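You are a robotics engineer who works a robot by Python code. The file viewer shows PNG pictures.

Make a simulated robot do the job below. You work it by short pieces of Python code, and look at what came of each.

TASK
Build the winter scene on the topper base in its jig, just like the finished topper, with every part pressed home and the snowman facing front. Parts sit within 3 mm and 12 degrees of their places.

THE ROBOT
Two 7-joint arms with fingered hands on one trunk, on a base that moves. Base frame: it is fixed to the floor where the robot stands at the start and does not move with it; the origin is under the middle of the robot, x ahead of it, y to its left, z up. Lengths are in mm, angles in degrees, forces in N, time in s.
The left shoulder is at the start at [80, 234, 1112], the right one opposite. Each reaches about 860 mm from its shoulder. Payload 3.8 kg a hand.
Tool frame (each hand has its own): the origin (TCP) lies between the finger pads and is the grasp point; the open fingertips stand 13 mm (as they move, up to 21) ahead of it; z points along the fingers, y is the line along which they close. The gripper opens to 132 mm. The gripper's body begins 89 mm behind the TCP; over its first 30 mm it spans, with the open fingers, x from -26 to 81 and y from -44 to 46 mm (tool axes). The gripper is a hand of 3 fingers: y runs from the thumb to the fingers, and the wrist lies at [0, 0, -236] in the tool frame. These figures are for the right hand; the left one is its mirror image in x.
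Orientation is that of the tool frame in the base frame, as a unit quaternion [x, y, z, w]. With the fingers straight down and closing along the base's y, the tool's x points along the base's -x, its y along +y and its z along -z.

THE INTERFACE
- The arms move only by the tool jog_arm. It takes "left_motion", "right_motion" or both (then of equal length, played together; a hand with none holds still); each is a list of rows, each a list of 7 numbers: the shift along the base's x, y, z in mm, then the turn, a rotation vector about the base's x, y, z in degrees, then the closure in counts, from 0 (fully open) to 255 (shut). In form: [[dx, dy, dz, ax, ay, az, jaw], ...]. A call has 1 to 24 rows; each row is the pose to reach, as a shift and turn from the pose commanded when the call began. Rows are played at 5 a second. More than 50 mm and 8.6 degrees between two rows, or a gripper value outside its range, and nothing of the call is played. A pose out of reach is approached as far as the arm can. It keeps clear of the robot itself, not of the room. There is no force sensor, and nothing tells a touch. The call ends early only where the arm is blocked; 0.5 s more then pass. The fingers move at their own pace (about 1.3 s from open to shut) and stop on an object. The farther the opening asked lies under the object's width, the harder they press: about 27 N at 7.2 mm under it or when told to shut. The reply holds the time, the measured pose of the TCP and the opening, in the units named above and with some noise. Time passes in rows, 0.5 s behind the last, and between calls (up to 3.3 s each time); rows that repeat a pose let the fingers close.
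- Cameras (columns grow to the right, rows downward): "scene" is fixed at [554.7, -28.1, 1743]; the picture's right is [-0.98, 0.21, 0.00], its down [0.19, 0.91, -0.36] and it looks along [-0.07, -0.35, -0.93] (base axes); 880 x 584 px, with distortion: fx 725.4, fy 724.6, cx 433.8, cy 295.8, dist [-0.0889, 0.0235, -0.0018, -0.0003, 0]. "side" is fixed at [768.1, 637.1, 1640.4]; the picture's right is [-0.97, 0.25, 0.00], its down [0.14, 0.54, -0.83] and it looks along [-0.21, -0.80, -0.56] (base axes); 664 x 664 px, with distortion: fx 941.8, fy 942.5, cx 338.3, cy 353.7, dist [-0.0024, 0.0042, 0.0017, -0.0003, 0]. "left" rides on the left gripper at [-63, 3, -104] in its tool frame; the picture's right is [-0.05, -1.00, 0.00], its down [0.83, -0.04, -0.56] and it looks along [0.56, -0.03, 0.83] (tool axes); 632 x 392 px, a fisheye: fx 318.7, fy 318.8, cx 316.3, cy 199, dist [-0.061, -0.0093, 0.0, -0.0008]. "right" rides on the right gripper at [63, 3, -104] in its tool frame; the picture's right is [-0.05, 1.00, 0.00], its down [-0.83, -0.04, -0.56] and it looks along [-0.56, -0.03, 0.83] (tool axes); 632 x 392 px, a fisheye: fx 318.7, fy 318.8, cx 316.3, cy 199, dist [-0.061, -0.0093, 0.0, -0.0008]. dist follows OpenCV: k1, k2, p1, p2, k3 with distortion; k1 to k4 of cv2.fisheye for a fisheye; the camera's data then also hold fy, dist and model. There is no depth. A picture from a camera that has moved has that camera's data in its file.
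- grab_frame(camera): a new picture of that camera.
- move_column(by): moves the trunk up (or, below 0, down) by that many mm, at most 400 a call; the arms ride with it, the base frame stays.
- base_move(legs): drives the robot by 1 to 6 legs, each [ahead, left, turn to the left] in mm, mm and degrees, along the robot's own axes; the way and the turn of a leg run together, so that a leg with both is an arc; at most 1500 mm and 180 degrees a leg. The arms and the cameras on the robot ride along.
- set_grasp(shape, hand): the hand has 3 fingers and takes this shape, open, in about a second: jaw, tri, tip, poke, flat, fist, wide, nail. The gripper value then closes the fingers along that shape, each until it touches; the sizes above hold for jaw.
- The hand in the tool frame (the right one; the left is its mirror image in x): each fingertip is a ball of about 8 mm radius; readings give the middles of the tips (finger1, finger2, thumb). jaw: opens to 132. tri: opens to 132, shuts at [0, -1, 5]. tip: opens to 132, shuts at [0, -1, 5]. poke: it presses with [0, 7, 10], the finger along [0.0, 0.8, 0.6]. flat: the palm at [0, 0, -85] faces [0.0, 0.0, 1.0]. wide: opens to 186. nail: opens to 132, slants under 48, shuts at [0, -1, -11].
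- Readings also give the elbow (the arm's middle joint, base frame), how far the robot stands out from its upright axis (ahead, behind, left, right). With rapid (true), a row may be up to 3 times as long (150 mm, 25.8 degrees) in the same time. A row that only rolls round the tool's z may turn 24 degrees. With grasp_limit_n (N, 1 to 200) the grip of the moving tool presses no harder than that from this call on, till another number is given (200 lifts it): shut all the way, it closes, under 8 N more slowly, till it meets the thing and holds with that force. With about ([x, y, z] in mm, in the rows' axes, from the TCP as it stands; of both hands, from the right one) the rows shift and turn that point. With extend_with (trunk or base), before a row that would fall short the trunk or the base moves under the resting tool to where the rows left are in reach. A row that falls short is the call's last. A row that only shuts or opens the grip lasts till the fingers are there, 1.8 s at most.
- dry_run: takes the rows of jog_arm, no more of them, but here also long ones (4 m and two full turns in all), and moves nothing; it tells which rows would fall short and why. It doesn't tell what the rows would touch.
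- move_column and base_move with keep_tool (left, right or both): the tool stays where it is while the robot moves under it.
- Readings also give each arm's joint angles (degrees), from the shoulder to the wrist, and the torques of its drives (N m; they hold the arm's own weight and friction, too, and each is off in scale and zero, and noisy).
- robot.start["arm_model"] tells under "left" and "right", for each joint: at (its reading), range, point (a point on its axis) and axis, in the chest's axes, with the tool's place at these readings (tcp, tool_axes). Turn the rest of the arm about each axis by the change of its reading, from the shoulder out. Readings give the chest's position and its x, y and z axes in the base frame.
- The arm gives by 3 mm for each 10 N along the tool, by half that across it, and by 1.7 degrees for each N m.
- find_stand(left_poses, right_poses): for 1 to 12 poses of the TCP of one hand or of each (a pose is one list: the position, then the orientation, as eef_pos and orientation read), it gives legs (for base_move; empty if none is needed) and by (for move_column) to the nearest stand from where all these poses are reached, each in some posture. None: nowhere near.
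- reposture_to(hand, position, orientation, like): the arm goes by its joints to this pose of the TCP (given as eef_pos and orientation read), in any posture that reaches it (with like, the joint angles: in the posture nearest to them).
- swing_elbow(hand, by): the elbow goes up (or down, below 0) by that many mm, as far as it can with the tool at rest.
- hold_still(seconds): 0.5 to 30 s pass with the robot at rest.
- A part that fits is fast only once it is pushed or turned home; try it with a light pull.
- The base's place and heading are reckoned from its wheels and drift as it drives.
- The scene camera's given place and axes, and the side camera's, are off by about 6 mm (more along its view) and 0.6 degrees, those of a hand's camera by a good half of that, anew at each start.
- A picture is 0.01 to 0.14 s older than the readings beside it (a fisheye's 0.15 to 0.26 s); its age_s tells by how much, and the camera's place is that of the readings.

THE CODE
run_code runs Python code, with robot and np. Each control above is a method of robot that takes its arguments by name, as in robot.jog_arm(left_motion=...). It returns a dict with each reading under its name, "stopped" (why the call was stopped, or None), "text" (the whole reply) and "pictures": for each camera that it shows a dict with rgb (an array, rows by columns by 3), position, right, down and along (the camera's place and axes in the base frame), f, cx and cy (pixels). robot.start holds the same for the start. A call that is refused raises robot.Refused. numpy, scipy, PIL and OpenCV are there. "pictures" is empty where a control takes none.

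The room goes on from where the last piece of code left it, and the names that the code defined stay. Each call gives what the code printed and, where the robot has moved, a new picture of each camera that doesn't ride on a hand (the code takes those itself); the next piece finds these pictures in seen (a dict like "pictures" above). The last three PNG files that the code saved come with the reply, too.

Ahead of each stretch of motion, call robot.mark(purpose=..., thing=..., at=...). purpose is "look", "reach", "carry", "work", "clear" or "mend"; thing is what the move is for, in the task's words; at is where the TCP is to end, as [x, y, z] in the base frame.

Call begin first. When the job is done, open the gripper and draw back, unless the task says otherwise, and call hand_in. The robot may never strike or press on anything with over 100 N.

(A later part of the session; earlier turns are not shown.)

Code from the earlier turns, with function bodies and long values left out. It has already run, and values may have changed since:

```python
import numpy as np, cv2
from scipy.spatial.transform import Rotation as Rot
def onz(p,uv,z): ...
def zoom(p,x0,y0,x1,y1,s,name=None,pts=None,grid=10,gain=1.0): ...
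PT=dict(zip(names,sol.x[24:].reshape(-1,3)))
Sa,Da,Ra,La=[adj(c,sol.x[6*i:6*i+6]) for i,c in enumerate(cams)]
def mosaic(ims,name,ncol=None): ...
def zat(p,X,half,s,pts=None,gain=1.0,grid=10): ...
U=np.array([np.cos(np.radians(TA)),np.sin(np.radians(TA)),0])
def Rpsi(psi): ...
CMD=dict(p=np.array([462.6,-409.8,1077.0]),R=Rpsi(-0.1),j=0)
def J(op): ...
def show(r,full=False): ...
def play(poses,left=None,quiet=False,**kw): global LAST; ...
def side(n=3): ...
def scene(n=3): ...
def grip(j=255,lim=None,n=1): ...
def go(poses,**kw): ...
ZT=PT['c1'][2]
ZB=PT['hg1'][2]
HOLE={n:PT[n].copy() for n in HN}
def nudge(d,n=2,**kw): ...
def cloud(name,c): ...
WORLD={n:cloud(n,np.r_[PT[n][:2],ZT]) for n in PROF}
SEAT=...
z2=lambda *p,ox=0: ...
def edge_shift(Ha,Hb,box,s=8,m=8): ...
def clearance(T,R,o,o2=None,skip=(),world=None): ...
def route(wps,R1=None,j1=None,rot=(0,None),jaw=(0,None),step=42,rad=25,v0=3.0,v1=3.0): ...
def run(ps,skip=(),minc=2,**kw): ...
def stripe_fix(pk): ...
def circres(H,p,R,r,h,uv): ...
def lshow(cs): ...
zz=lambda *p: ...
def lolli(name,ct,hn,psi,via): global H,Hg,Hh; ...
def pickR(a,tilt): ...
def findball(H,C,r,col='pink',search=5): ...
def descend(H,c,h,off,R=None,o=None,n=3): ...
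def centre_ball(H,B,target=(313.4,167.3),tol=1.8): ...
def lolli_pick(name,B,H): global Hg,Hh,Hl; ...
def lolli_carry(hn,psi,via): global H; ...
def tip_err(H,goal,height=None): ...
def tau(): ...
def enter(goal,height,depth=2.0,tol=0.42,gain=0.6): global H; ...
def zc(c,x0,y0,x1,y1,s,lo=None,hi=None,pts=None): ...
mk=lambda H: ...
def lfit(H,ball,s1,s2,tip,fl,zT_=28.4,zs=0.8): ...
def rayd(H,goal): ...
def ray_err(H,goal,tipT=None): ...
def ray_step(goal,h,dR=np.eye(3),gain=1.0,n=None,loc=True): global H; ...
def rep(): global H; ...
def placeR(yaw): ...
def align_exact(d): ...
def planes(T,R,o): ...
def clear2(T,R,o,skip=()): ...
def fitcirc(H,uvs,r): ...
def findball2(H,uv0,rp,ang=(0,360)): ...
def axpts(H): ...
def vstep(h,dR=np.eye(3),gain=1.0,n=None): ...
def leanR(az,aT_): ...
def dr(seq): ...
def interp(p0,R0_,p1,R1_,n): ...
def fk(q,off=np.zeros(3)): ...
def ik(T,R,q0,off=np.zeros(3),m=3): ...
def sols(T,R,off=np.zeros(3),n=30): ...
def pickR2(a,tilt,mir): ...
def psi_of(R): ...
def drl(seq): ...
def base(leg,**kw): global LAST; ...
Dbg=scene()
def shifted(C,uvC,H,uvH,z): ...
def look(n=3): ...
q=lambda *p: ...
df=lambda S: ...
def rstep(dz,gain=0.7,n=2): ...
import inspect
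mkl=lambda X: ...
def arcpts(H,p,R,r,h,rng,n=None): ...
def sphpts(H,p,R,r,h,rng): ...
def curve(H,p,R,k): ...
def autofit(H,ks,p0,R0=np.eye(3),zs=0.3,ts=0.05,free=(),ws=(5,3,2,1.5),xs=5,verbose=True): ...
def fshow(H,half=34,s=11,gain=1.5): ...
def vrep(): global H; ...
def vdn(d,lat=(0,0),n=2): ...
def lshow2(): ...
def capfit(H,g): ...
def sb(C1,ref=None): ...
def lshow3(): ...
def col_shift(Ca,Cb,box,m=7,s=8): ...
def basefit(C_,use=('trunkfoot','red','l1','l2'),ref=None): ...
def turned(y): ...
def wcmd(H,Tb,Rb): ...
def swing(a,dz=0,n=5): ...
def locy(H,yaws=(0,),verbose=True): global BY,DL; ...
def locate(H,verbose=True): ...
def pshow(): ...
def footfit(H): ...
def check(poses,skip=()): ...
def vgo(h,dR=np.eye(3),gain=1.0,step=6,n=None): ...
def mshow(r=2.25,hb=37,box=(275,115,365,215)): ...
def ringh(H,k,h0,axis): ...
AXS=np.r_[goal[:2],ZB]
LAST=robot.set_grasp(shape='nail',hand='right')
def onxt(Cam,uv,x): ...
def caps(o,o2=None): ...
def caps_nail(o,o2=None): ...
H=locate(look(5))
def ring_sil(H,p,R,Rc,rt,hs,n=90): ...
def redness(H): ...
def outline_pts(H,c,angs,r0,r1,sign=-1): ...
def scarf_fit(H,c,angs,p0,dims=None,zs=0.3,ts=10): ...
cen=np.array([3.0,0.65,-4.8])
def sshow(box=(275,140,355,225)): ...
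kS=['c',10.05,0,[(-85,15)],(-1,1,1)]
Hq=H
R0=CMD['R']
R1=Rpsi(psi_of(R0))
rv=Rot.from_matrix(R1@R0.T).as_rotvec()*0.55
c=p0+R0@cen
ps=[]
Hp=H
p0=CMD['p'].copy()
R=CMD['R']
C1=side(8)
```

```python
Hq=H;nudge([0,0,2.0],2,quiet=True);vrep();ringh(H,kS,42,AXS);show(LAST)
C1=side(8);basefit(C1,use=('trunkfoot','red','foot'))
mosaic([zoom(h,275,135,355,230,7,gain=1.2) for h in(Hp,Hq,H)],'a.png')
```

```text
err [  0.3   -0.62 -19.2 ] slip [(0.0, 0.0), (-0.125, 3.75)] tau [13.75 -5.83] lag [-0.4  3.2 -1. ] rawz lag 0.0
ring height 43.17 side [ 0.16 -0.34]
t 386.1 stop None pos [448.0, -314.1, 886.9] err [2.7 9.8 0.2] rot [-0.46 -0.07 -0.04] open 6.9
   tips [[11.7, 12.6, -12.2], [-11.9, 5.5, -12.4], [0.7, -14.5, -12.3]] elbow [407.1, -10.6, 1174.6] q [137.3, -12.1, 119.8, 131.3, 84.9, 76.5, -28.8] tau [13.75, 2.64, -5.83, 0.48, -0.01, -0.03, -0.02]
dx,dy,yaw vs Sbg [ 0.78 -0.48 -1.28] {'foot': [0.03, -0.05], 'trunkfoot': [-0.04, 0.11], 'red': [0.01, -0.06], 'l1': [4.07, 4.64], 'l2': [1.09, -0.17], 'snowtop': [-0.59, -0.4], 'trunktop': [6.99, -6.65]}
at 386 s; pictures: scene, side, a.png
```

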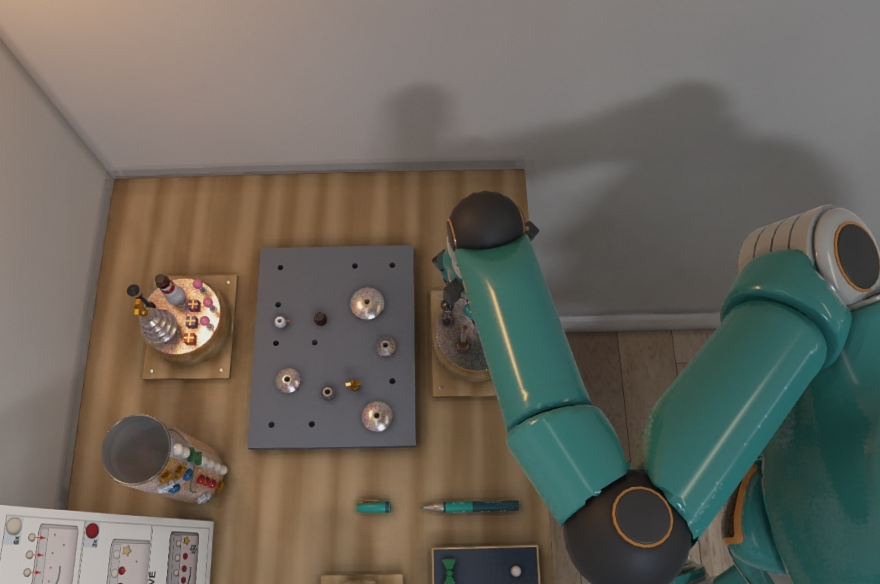

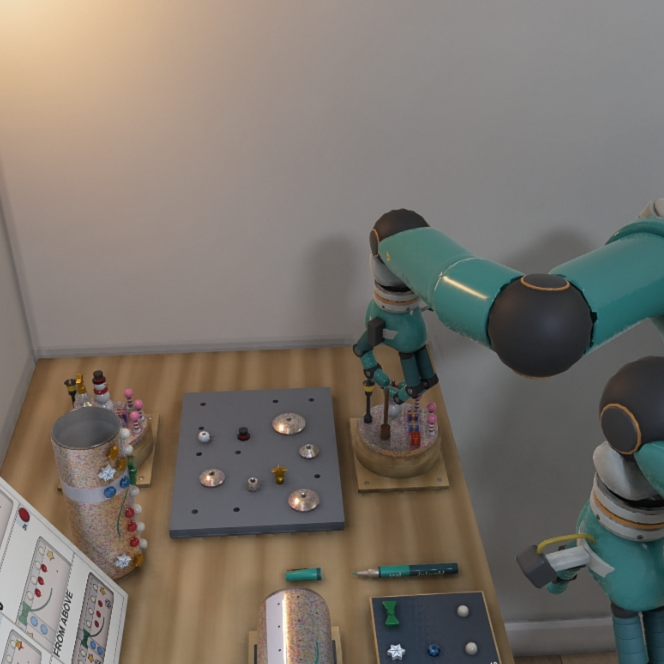

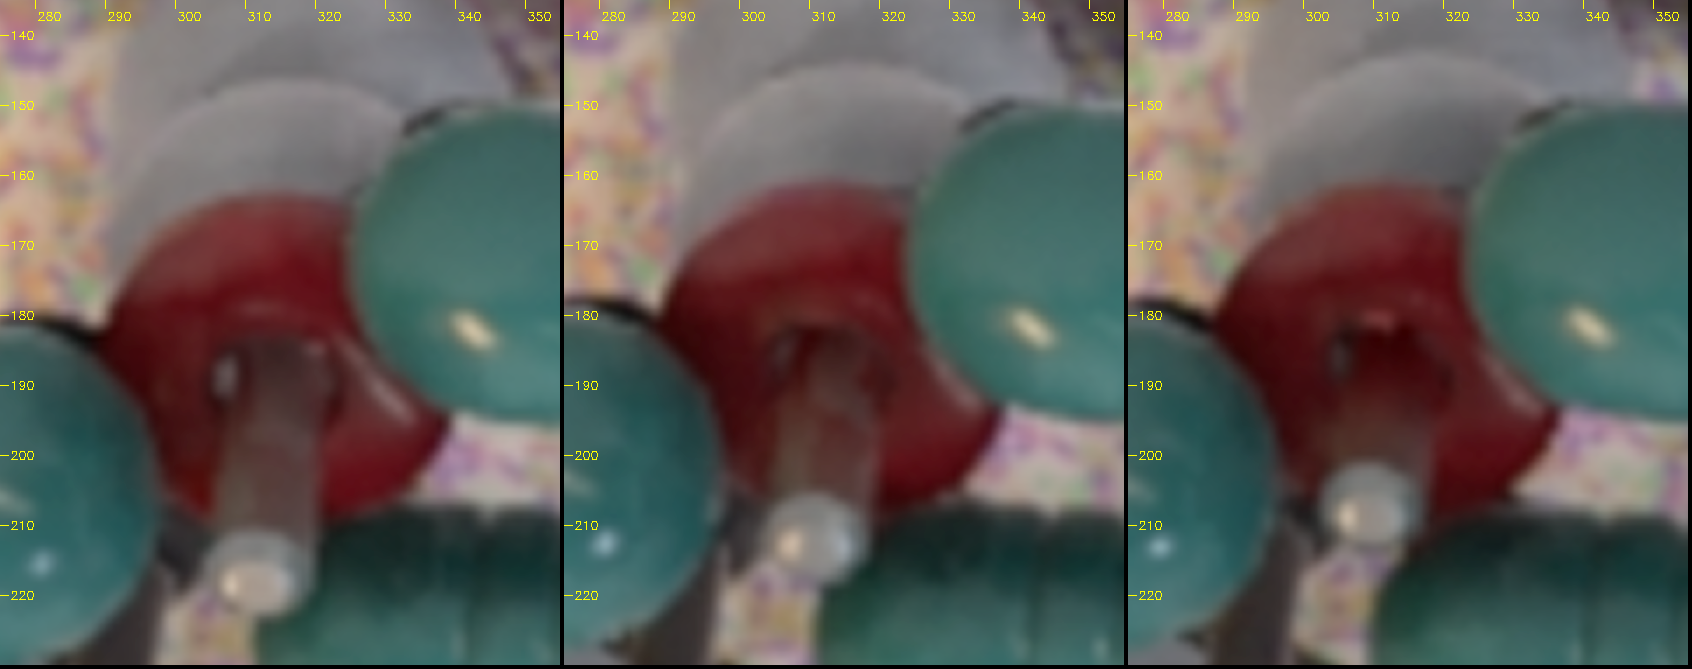

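```python
p0=CMD['p'].copy();R=CMD['R']
play([(p0+[0,0,-0.6],R,J(15)),(p0+[0,0,-0.6],R,J(22)),(p0+[0,0,-0.6],R,J(22))],quiet=True);vrep();show(LAST)
ringh(H,kS,41,AXS);ringh(H,['c',10.05,0,[(-130,130)],(-1,1,1)],41,AXS);a=fshow(H,42,9)
C1=side(10)
mosaic(a+[zc(C1,370,370,420,425,12)],'a.png')
```

```text
err [  0.35   0.05 -19.22] slip [(3.0, -4.875), (2.0, 3.125)] tau [12.82 -5.77] lag [-0.4  3.8 -0.4] rawz lag 0.5
t 387.9 stop None pos [447.9, -314.0, 886.8] err [2.6 9.9 0.7] rot [-0.46 -0.07 -0.04] open 21.5
   tips [[11.3, 18.7, -11.1], [-11.8, 18.7, -10.2], [0.0, -20.8, -12.5]] elbow [407.1, -10.6, 1174.6] q [137.3, -12.1, 119.8, 131.3, 84.9, 76.5, -28.8] tau [12.82, 3.07, -5.77, 0.57, 0.05, -0.12, -0.04]
ring height 40.3 side [-0.46  0.97]
ring height 40.6 side [-0.36  0.77]
at 388 s; pictures: scene, side
```

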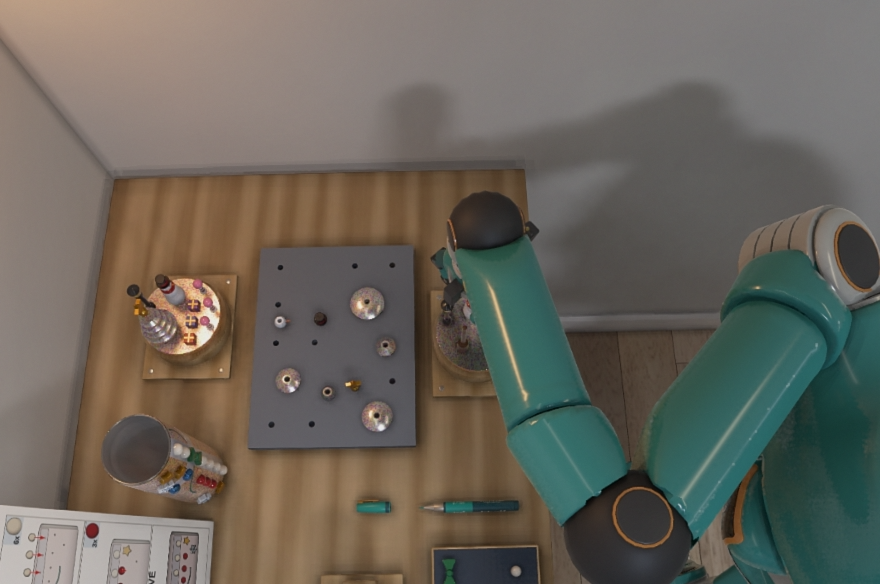

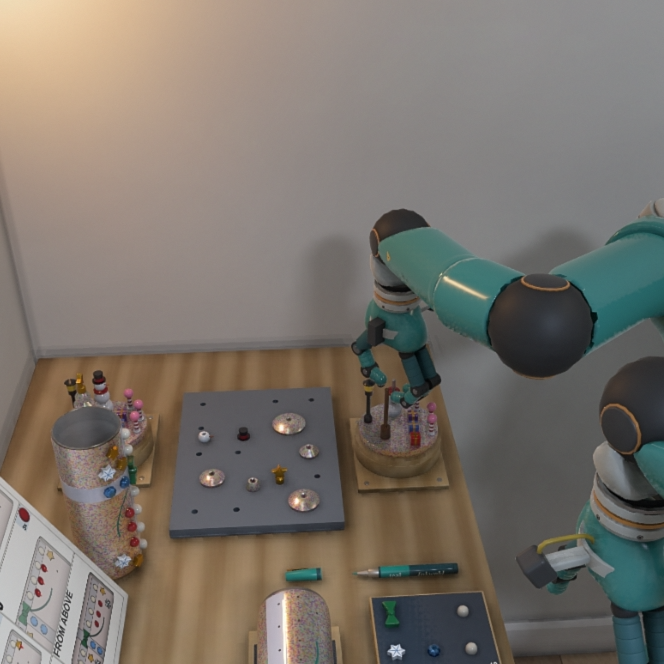

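```python
mosaic(a+[zc(C1,370,370,420,425,12)],'c.png')
for rr in(10.05,):
    autofit(H,[['c',rr,0,[(-150,150)],(-1,1,1)]],AXS+[0,0,40.3],zs=0.01,ws=(2,1.5),free=[(0,'r')]);print(AXS)
print(edge_shift(Hp,H,(296,140,330,156)))
```

```text
base [ 441.63 -320.73  888.36] axis [-0. -0.  1.] rms 0.79 [(np.float64(9.34), 0)] tool [ 3.19  1.08 -2.64]
[ 441.66556038 -320.78813566  848.0573286 ]
(1.0, -4.25, 0.75)
at 388 s; pictures: none, as the robot has not moved
```

```python
WORLD['scarf']=cloud('scarf',HOLE['hsnow']+[0,0,37.3]);SEAT.update(head=('hsnow',42.8),hat=('hsnow',55))
def scan2(n,h,off,o,psis):
    c0=np.r_[PT[n][:2],ZT];c1=HOLE[SEAT[n][0]]+[0,0,SEAT[n][1]];sk=[k for k in SEAT if SEAT[k][0]==SEAT[n][0]]
    for psi in psis:
        R=Rpsi(psi);d=np.array([0,0,h-2])-R@np.r_[off,0];print(n,psi,clearance(c0+d,R,o+9,skip=(n,)),clearance(c1+d,R,o+8,skip=sk),clearance(c1+d,R,o,skip=sk))
scan2('head',-1,[0,2.8],8,range(160,201,5));scan2('hat',0,[6,0.5],6,range(150,201,10))
print(LAST['right joints allow a turn about the tool\'s z of'])
mosaic(a,'a.png')
Xh=np.r_[PT['head'][:2],ZT];S1=scene(8)
mosaic([zat(S1,Xh+[0,0,7],16,20,gain=1.2),zat(C1,Xh+[0,0,7],16,20,gain=1.2),zoom(C1,85,368,117,400,20,gain=1.2)],'b.png')
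```

```text
head 160 (20.0, 'T3') (-6.7, 'trunk') (-6.7, 'trunk')
head 165 (18.3, 'T3') (-2.7, 'trunk') (-2.7, 'trunk')
head 170 (17.1, 'T3') (1.3, 'trunk') (1.3, 'trunk')
head 175 (16.4, 'T3') (4.9, 'trunk') (5.2, 'trunk')
head 180 (16.3, 'T3') (8.2, 'trunk') (9.0, 'trunk')
head 185 (16.6, 'T3') (11.7, 'trunk') (12.2, 'trunk')
head 190 (17.5, 'T3') (14.3, 'lhead') (12.6, 'lhead')
head 195 (18.9, 'T3') (12.9, 'lhead') (11.6, 'lhead')
head 200 (20.8, 'T3') (11.5, 'lhead') (10.7, 'lhead')
hat 150 (7.3, 'T1') (-4.2, 'trunk') (-1.7, 'trunk')
hat 160 (11.9, 'T1') (1.0, 'trunk') (2.7, 'trunk')
hat 170 (15.0, 'T1') (8.0, 'trunk') (8.9, 'trunk')
hat 180 (17.5, 'T1') (14.8, 'trunk') (15.6, 'trunk')
hat 190 (20.7, 'T1') (17.6, 'lhead') (16.2, 'lhead')
hat 200 (24.3, 'T1') (14.9, 'lhead') (14.3, 'lhead')
[200.0, -140.0]
at 388 s; pictures: a.png, b.png
```

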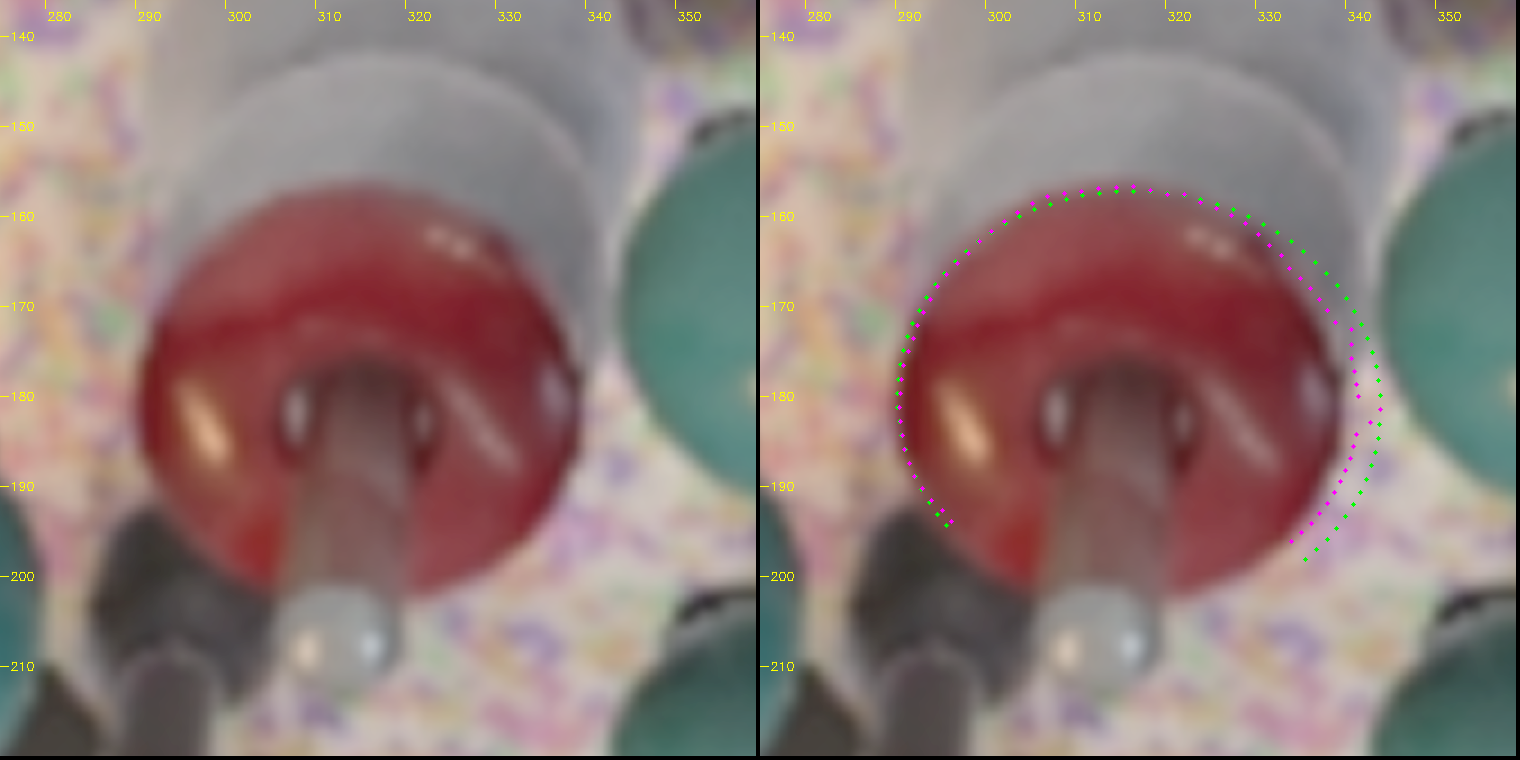

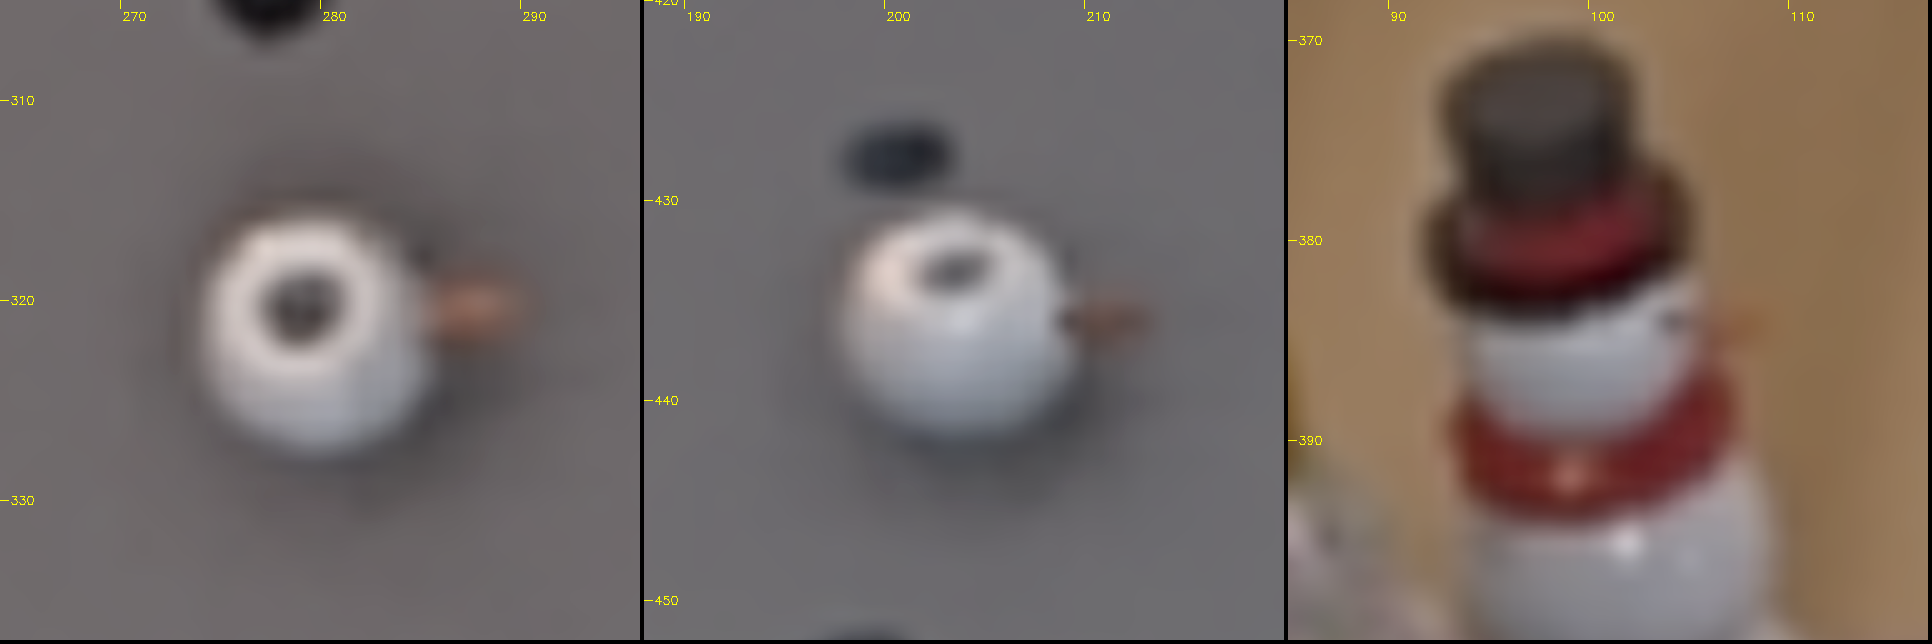

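```python
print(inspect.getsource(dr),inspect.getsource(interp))
def rows_of(seq):
    rows=[]
    for p,psi in seq: rows.append([*map(float,np.array(p)-CMD['p']),*map(float,np.degrees(Rot.from_matrix(Rpsi(psi)@CMD['R'].T).as_rotvec())),200.])
    return rows
for psi in(172,178,183,188):
    seq=[((446,-324,945),31),((560,-350,950),100),((694,-368,880),psi),((694,-368,814),psi),((694,-368,900),psi),((560,-360,950),psi),((443,-321,940),psi),((443,-321,890),psi)]
    print(psi,robot.dry_run(right_motion=rows_of(seq))['text'][:420].replace('\n',' | '))
m=robot.start['arm_model']['right'];print([ (j['range']) for j in m['joints']] if 'joints' in m else m.keys())
```

```text
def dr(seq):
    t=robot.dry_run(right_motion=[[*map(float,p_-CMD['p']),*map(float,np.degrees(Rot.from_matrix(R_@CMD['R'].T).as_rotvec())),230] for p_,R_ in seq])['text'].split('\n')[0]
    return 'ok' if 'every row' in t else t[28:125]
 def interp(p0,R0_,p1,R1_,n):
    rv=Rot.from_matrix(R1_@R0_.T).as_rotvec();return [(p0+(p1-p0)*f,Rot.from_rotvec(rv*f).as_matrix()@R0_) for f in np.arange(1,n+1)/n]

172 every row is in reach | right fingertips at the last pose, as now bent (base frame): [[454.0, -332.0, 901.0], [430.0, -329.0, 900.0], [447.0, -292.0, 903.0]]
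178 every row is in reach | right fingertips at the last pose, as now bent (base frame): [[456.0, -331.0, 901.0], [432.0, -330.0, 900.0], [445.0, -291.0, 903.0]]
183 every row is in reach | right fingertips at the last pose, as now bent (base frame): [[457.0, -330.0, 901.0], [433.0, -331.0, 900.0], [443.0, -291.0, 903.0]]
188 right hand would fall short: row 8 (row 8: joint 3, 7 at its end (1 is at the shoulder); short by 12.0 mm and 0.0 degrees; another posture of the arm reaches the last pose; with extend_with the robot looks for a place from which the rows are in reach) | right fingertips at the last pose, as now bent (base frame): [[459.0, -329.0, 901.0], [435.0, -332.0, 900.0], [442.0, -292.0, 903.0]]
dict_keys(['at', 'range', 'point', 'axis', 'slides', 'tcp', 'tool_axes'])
at 388 s; pictures: scene, side
```

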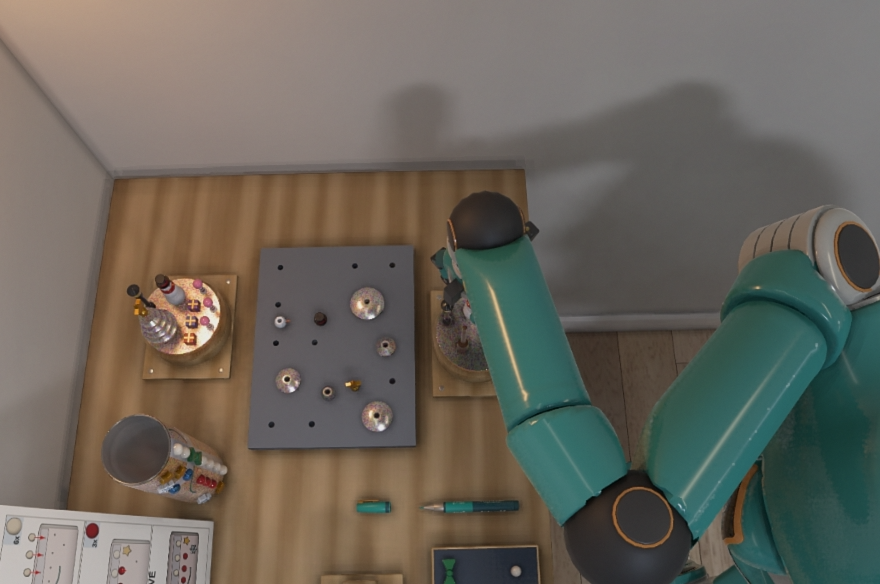

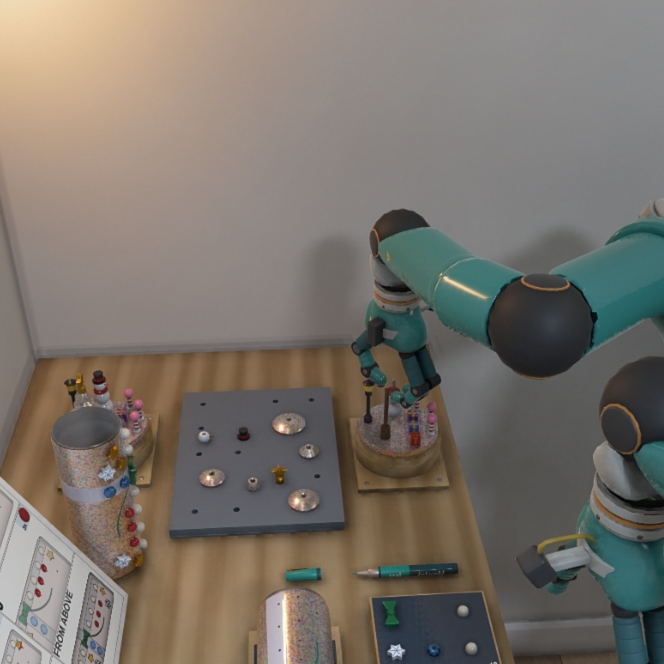

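```python
scan2('head',-1,[0,2.8],8,range(50,86,5));print()
scan2('head',-1,[-6,0.8],11,range(25,66,5));print()
scan2('hat',0,[6,0.5],6,range(20,71,10))
```

```text
head 50 (5.4, 'hat') (12.4, 'lhead') (11.3, 'lhead')
head 55 (3.6, 'hat') (10.2, 'lhead') (8.5, 'lhead')
head 60 (2.3, 'hat') (7.1, 'lhead') (5.6, 'lhead')
head 65 (1.7, 'hat') (4.0, 'lhead') (2.7, 'lhead')
head 70 (2.2, 'hat') (0.9, 'lhead') (-0.2, 'lhead')
head 75 (3.0, 'hat') (-2.0, 'lhead') (-3.2, 'lhead')
head 80 (4.8, 'hat') (-5.1, 'lhead') (-6.0, 'lhead')
head 85 (6.9, 'hat') (-7.6, 'lhead') (-8.3, 'lhead')

head 25 (13.4, 'hat') (14.2, 'lA') (14.1, 'lA')
head 30 (11.0, 'hat') (13.4, 'lA') (13.6, 'lA')
head 35 (7.5, 'hat') (12.8, 'lA') (13.3, 'lA')
head 40 (4.2, 'hat') (12.4, 'lA') (13.2, 'lA')
head 45 (1.2, 'hat') (12.1, 'lA') (13.3, 'lA')
head 50 (-1.4, 'hat') (12.2, 'lA') (13.5, 'lA')
head 55 (-3.0, 'hat') (12.5, 'lA') (13.8, 'lA')
head 60 (-3.6, 'hat') (12.4, 'lhead') (11.1, 'lhead')
head 65 (-2.9, 'hat') (9.3, 'lhead') (8.3, 'lhead')

hat 20 (25.7, 'head') (4.8, 'trunk') (5.1, 'trunk')
hat 30 (20.9, 'head') (11.4, 'trunk') (10.4, 'trunk')
hat 40 (14.6, 'head') (8.7, 'lhead') (8.9, 'lhead')
hat 50 (8.6, 'head') (5.6, 'lhead') (6.0, 'lhead')
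hat 60 (3.6, 'head') (2.0, 'lhead') (2.5, 'lhead')
hat 70 (0.5, 'head') (-1.1, 'lhead') (-0.7, 'lhead')
at 388 s; pictures: none, as the robot has not moved
```

```python
robot.mark(purpose="clear",thing="scarf",at=(CMD['p']+[0,0,50]).round(1).tolist())
R=Rpsi(181);T=np.r_[PT['head'][:2],ZT+22]-R@np.array([0,2.8,0])
ps=route([CMD['p']+[0,0,62],[560,-350,950],T+[-6,0,40],T],R,J(22),rot=(48,25),step=42,v0=4,v1=1.5)
k=next(i for i,(p,_,_) in enumerate(ps) if p[2]>925);print(check(ps,skip=('scarf','mid','sball')),len(ps),k)
robot.mark(purpose="reach",thing="snowman's head",at=(T-[0,0,23]).round(1).tolist())
run(ps,skip=('scarf','mid','sball'))
H=look(5);C1=side(10);Csc=C1;basefit(C1)
X=np.r_[PT['head'][:2],ZT]
ksH=[['s',8,6.8,[(-150,150)],(-1,-1,-1)],['c',3.0,13.3,[(-130,130)],(1,1,1)]]
ph,_,KH=autofit(H,ksH,X,zs=0.05,free=[(0,'r'),(1,'r'),(1,'h')],ws=(6,4,2.5,1.5))
mosaic(fshow(H,34,10),'a.png');mosaic([zoom(C1,370,365,420,425,12,gain=1.3),zoom(C1,75,360,125,420,12,gain=1.3)],'b.png')
```

```text
(15.7, 'head') 24 2
clear (15.7, 'head') rows 24
t 393.2 stop None pos [695.8, -358.0, 835.8] err [ 1.8  9.7 -0.8] rot [ 0.23  0.   -0.2 ] open 21.5
   tips [[11.3, 18.7, -11.1], [-11.8, 18.7, -10.2], [0.0, -20.8, -12.5]] elbow [476.8, -166.3, 1136.0] q [122.0, 15.1, 125.2, 61.1, 75.2, 76.6, -137.5] tau [20.0, 2.91, -5.11, -0.39, 0.11, -0.14, -0.1]
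dx,dy,yaw vs Sbg [ 0.51 -1.12 -1.15] {'foot': [-0.0, 0.1], 'trunkfoot': [-0.0, 0.04], 'red': [-0.08, 0.05], 'l1': [-0.02, 0.09], 'l2': [0.09, -0.18], 'snowtop': [-0.08, 0.02], 'trunktop': [0.03, 0.02]}
base [ 696.75 -370.76  814.6 ] axis [0. 0. 1.] rms 0.5 [(np.float64(7.84), 6.8), (np.float64(2.72), np.float64(12.19))] tool [ 1.93  3.49 20.86]
at 393 s; pictures: scene, side, a.png, b.png
```

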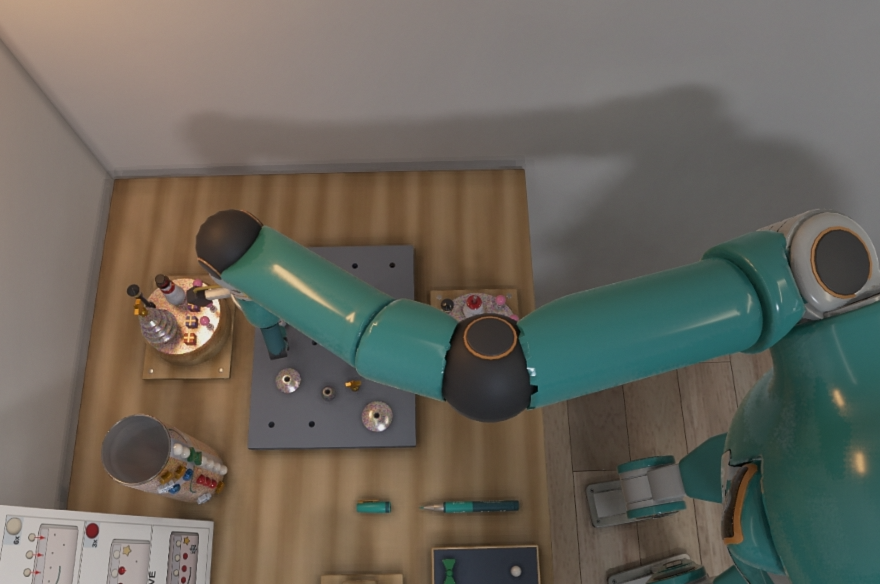

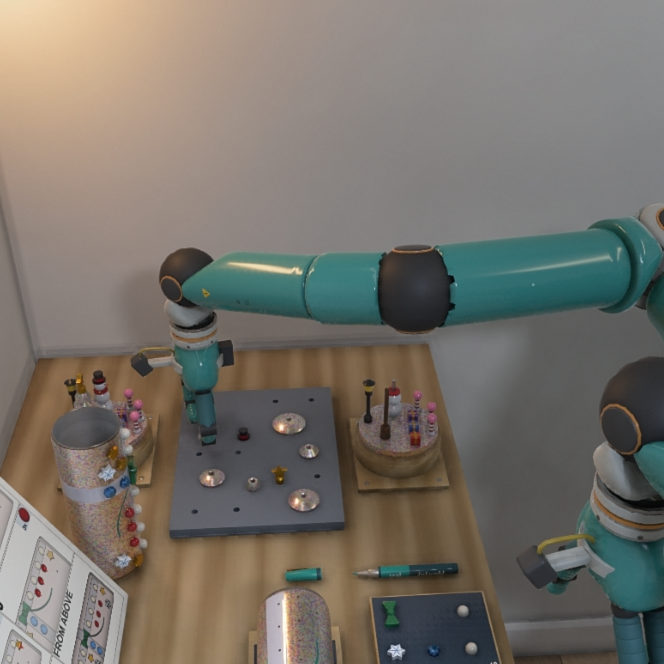

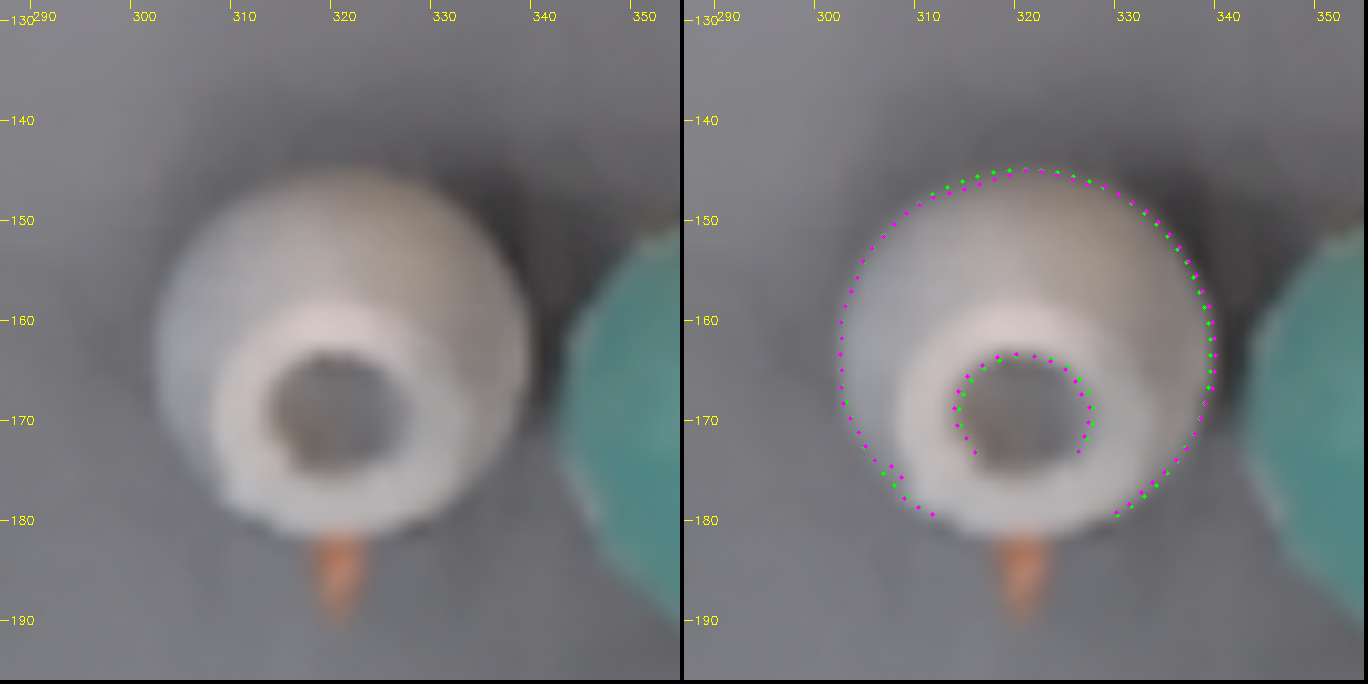

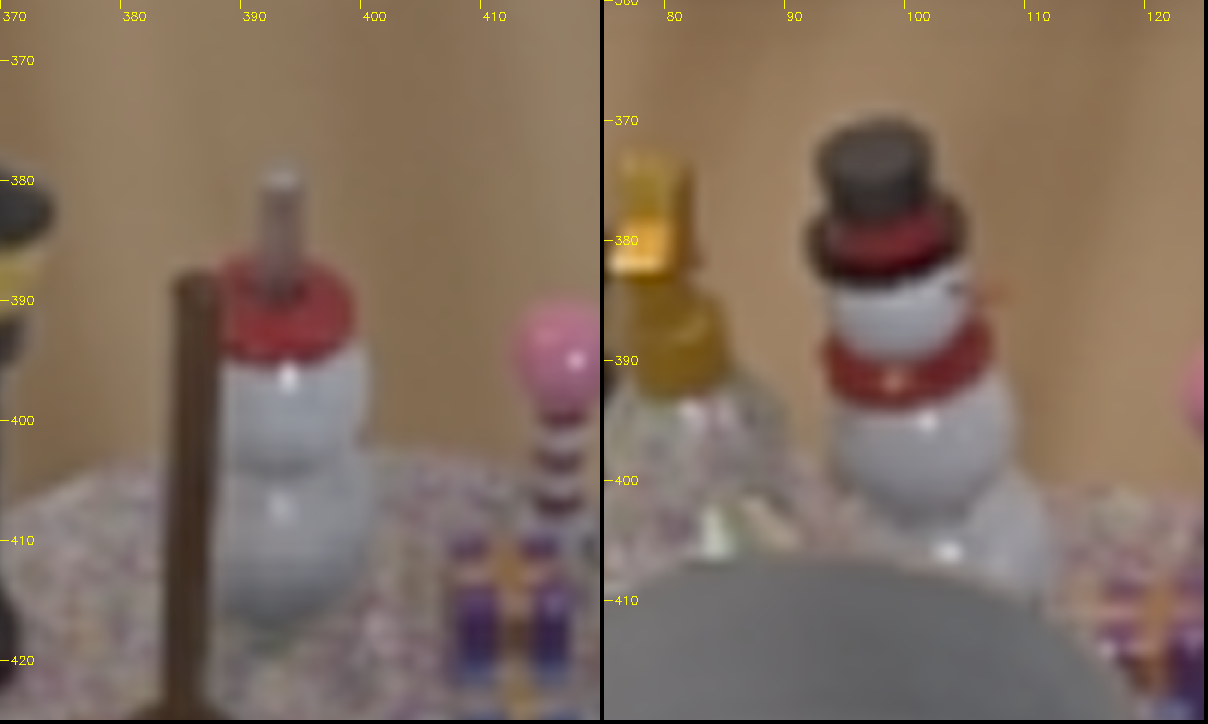

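```python
def nose_dir(H,c,uv):
    X=onz(H,np.array(uv,float),c[2])[0];d=X-c;return np.degrees(np.arctan2(d[1],d[0]))%360,np.hypot(*d[:2])
c=ph+[0,0,6.8];print(nose_dir(H,c,(320.6,189.5)),nose_dir(H,c,(320.8,183)))
print('front',np.degrees(np.arctan2(-U[1],-U[0])),'hole line',np.degrees(np.arctan2(*(HOLE['hg3']-HOLE['hg1'])[[1,0]]))+90)
print('side: tray',nose_dir(Da,onz(Da,np.array([203.7,436.3]),ZT+6.8)[0],(213.3,436.1)))
S2=dict(Dbg);mosaic([zoom(Da,85,368,117,400,20,gain=1.2),zoom(Sa,148,268,188,308,16,gain=1.2),zoom(Dbg,148,268,188,308,16,gain=1.2)],'a.png')
zc_=ZB+49
for uvc,uvn in(((99.2,384.9),(108.6,384.3)),((99.2,384.5),(108.6,384.3))): print('side: sample',nose_dir(Da,onz(Da,np.array(uvc),zc_)[0],uvn))
```

```text
(np.float64(177.48676867418732), np.float64(13.007386788075744)) (np.float64(177.67680062545375), np.float64(9.653529620625493))
front 169.20000000000002 hole line 167.3158666967078
side: tray (np.float64(167.2724686888728), np.float64(13.116327654298464))
side: sample (np.float64(171.6471932715835), np.float64(12.388706802620403))
side: sample (np.float64(167.43608046802152), np.float64(12.512183962473946))
at 393 s; pictures: a.png
```

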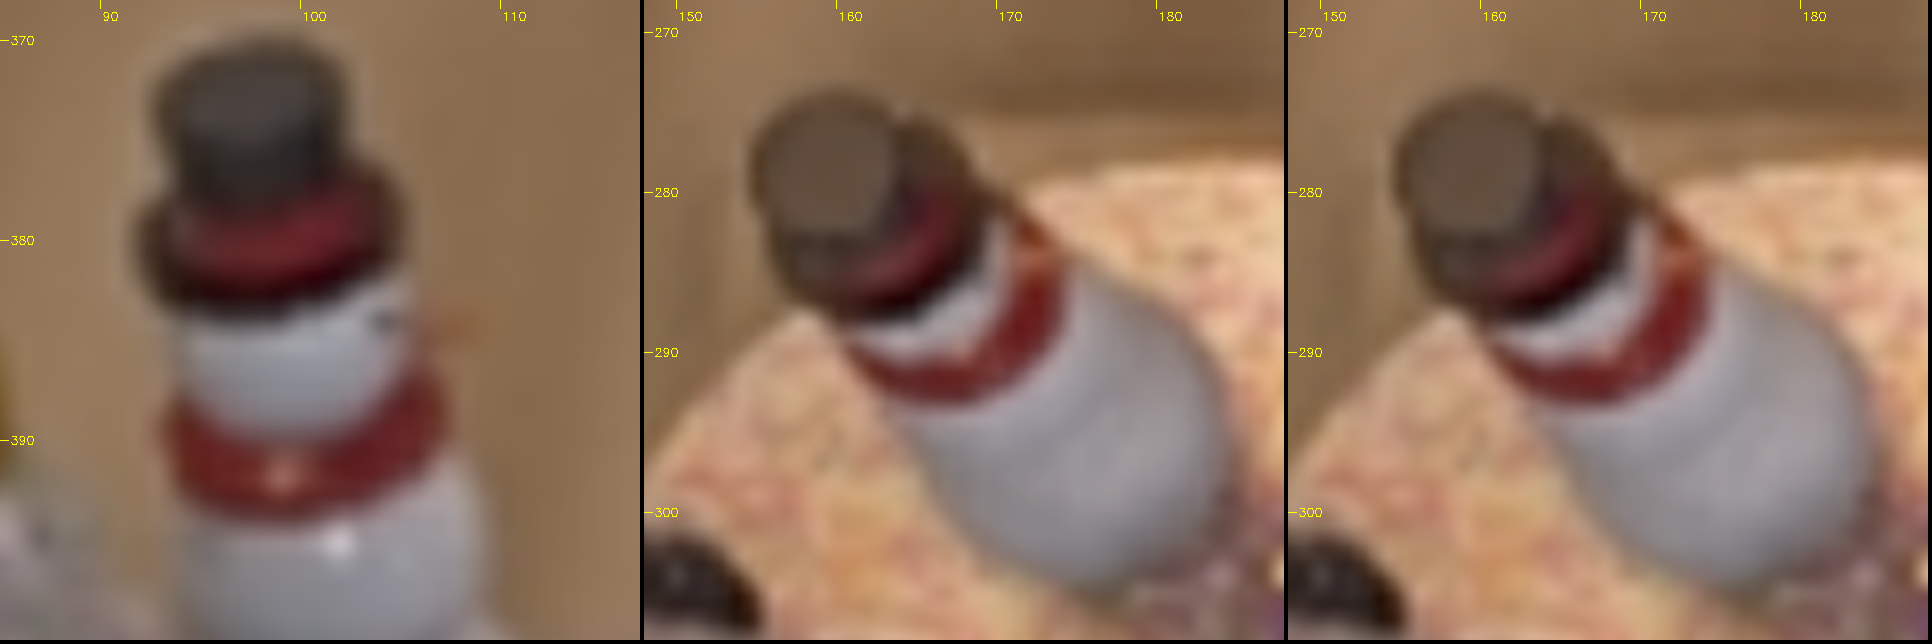

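```python
P=onz(Sa,np.array([[192.5,304.],[188,337.3]]),ZB+12);print(np.degrees(np.arctan2(*(P[1]-P[0])[[1,0]]))+90)
R=Rpsi(189);Tg=np.r_[ph[:2],0]-R@np.array([0.3,2.6,0]);pc=H['cmd']['p']+(Tg-H['T']);pc[2]=ZT-1.2
p0=CMD['p'].copy();R0=CMD['R'];rv=Rot.from_matrix(R@R0.T).as_rotvec()
ps=[(np.r_[(p0+(pc-p0)*f)[:2],ZT+z],Rot.from_rotvec(rv*f).as_matrix()@R0,J(21)) for f,z in((.4,19),(.85,13),(1,7),(1,2.5),(1,-0.3),(1,-1.2))]
go(ps)
H=look();KH=[['s',7.85,6.8,[(-150,40)],(-1,-1,-1)],['c',2.75,12.3,[(-130,130)],(1,1,1)]]
ph1,_,_=autofit(H,KH,ph,zs=0.05,ws=(4,2.5,1.5));print(H['T'][2]-ZT,tau())
mosaic(fshow(H,44,9),'a.png')
```

```text
167.52022301248704
t 394.5 stop None pos [697.2, -359.4, 813.4] err [ 2.   9.2 -0. ] rot [ 0.13 -0.22  0.18] open 20.8
   tips [[11.0, 17.7, -10.7], [-12.4, 17.6, -9.9], [0.0, -20.8, -12.5]] elbow [475.5, -171.4, 1121.6] q [120.0, 15.1, 126.5, 60.2, 76.0, 74.3, -145.7] tau [18.35, 3.5, -4.83, -0.36, 0.16, -0.05, -0.04]
base [ 696.8  -370.62  814.6 ] axis [ 0. -0.  1.] rms 0.61  tool [ 0.34  1.84 -0.97]
-0.9650638711814281 [18.35 -4.83]
at 394 s; pictures: scene, side, a.png
```

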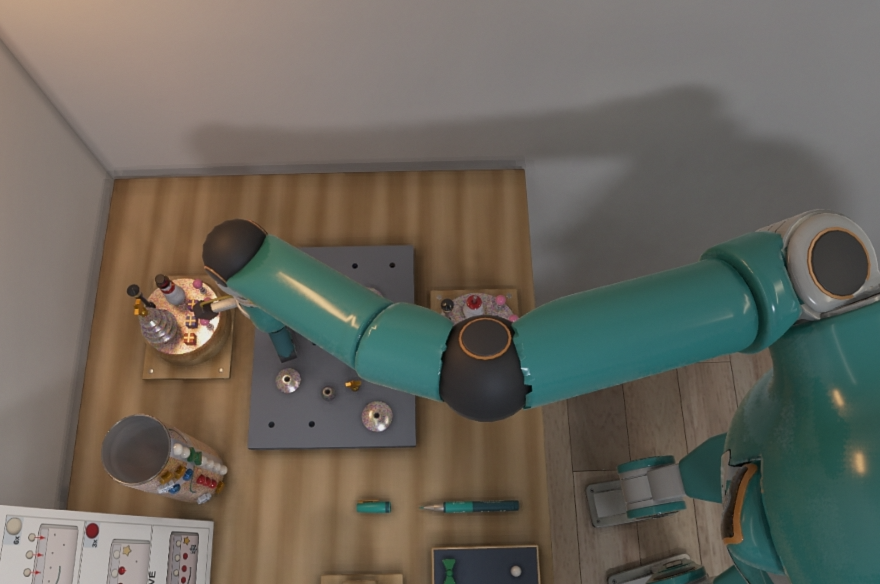

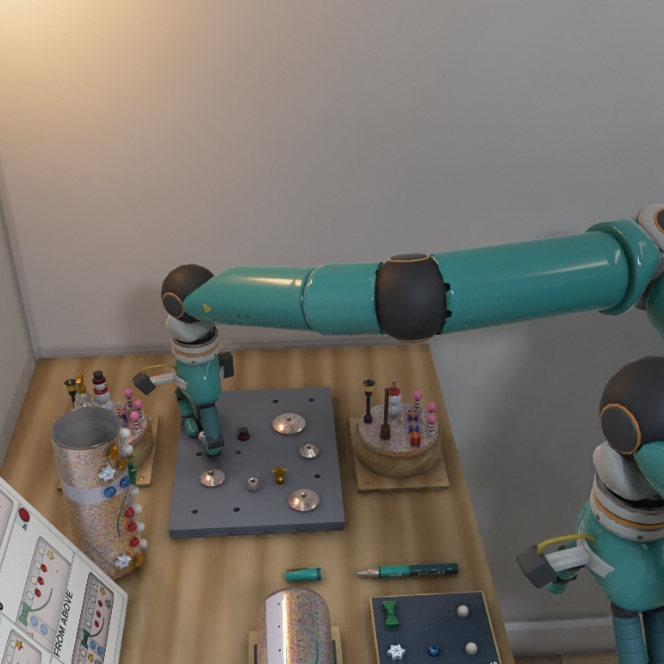

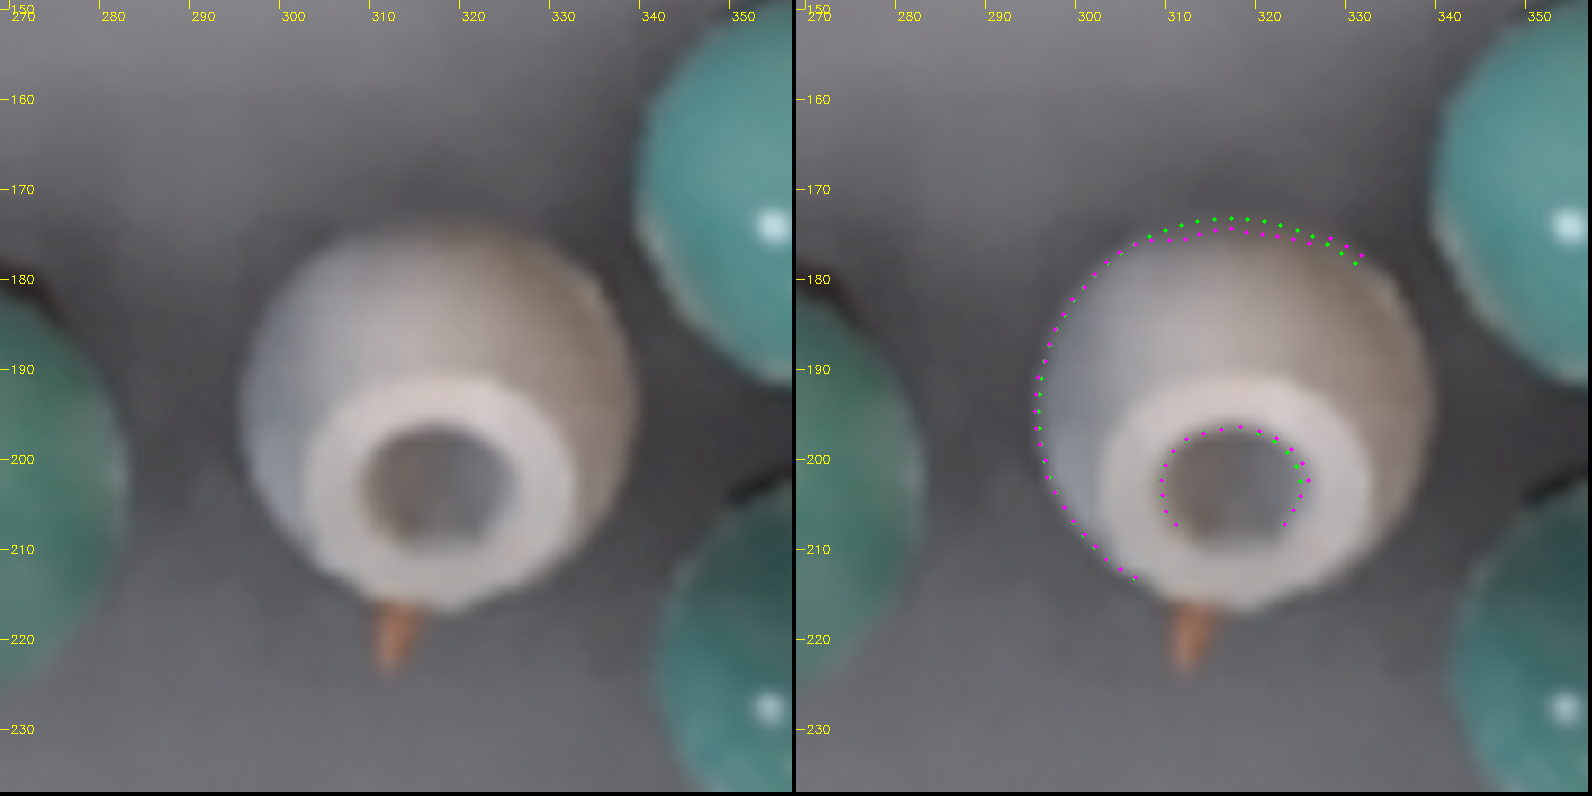

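```python
import inspect
H0=look()
robot.mark(purpose="reach",thing="snowman head",at=CMD['p'].round(1).tolist())
grip(255,4)
r=nudge([0,0,1.5],2)
H=look()
ph2,Rh2,_=autofit(H,KH,ph1+[0,0,1.0],zs=1.0,ts=3)
mosaic([zoom(H0,270,130,370,230,8,gain=1.4),zoom(H,270,130,370,230,8,gain=1.4)],'a.png')
mosaic(fshow(H),'b.png')
```

```text
t 395.6 stop None pos [697.5, -359.1, 813.5] err [2.3 9.5 0.1] rot [ 0.13 -0.22  0.18] open 6.3
   tips [[12.3, 9.0, -11.0], [-11.7, 10.3, -11.3], [0.7, -14.2, -12.7]] elbow [475.5, -171.4, 1121.6] q [120.0, 15.1, 126.5, 60.3, 76.0, 74.3, -145.7] tau [18.82, 3.68, -4.87, -0.21, 0.11, -0.14, -0.09]
t 396.2 stop None pos [696.0, -356.8, 814.8] err [ 0.8 11.8 -0.1] rot [ 0.13 -0.22  0.18] open 4.9
   tips [[12.3, 9.0, -11.0], [-11.7, 10.3, -11.3], [-0.3, -13.2, -11.8]] elbow [474.6, -170.6, 1126.6] q [120.1, 15.1, 126.5, 60.3, 76.0, 74.4, -145.7] tau [19.92, 3.88, -5.06, 0.14, 0.03, -0.02, -0.11]
base [ 695.37 -368.27  815.93] axis [-0.006 -0.018  1.   ] rms 0.96  tool [-0.16  1.12 -1.02]
at 396 s; pictures: scene, side, a.png, b.png
```

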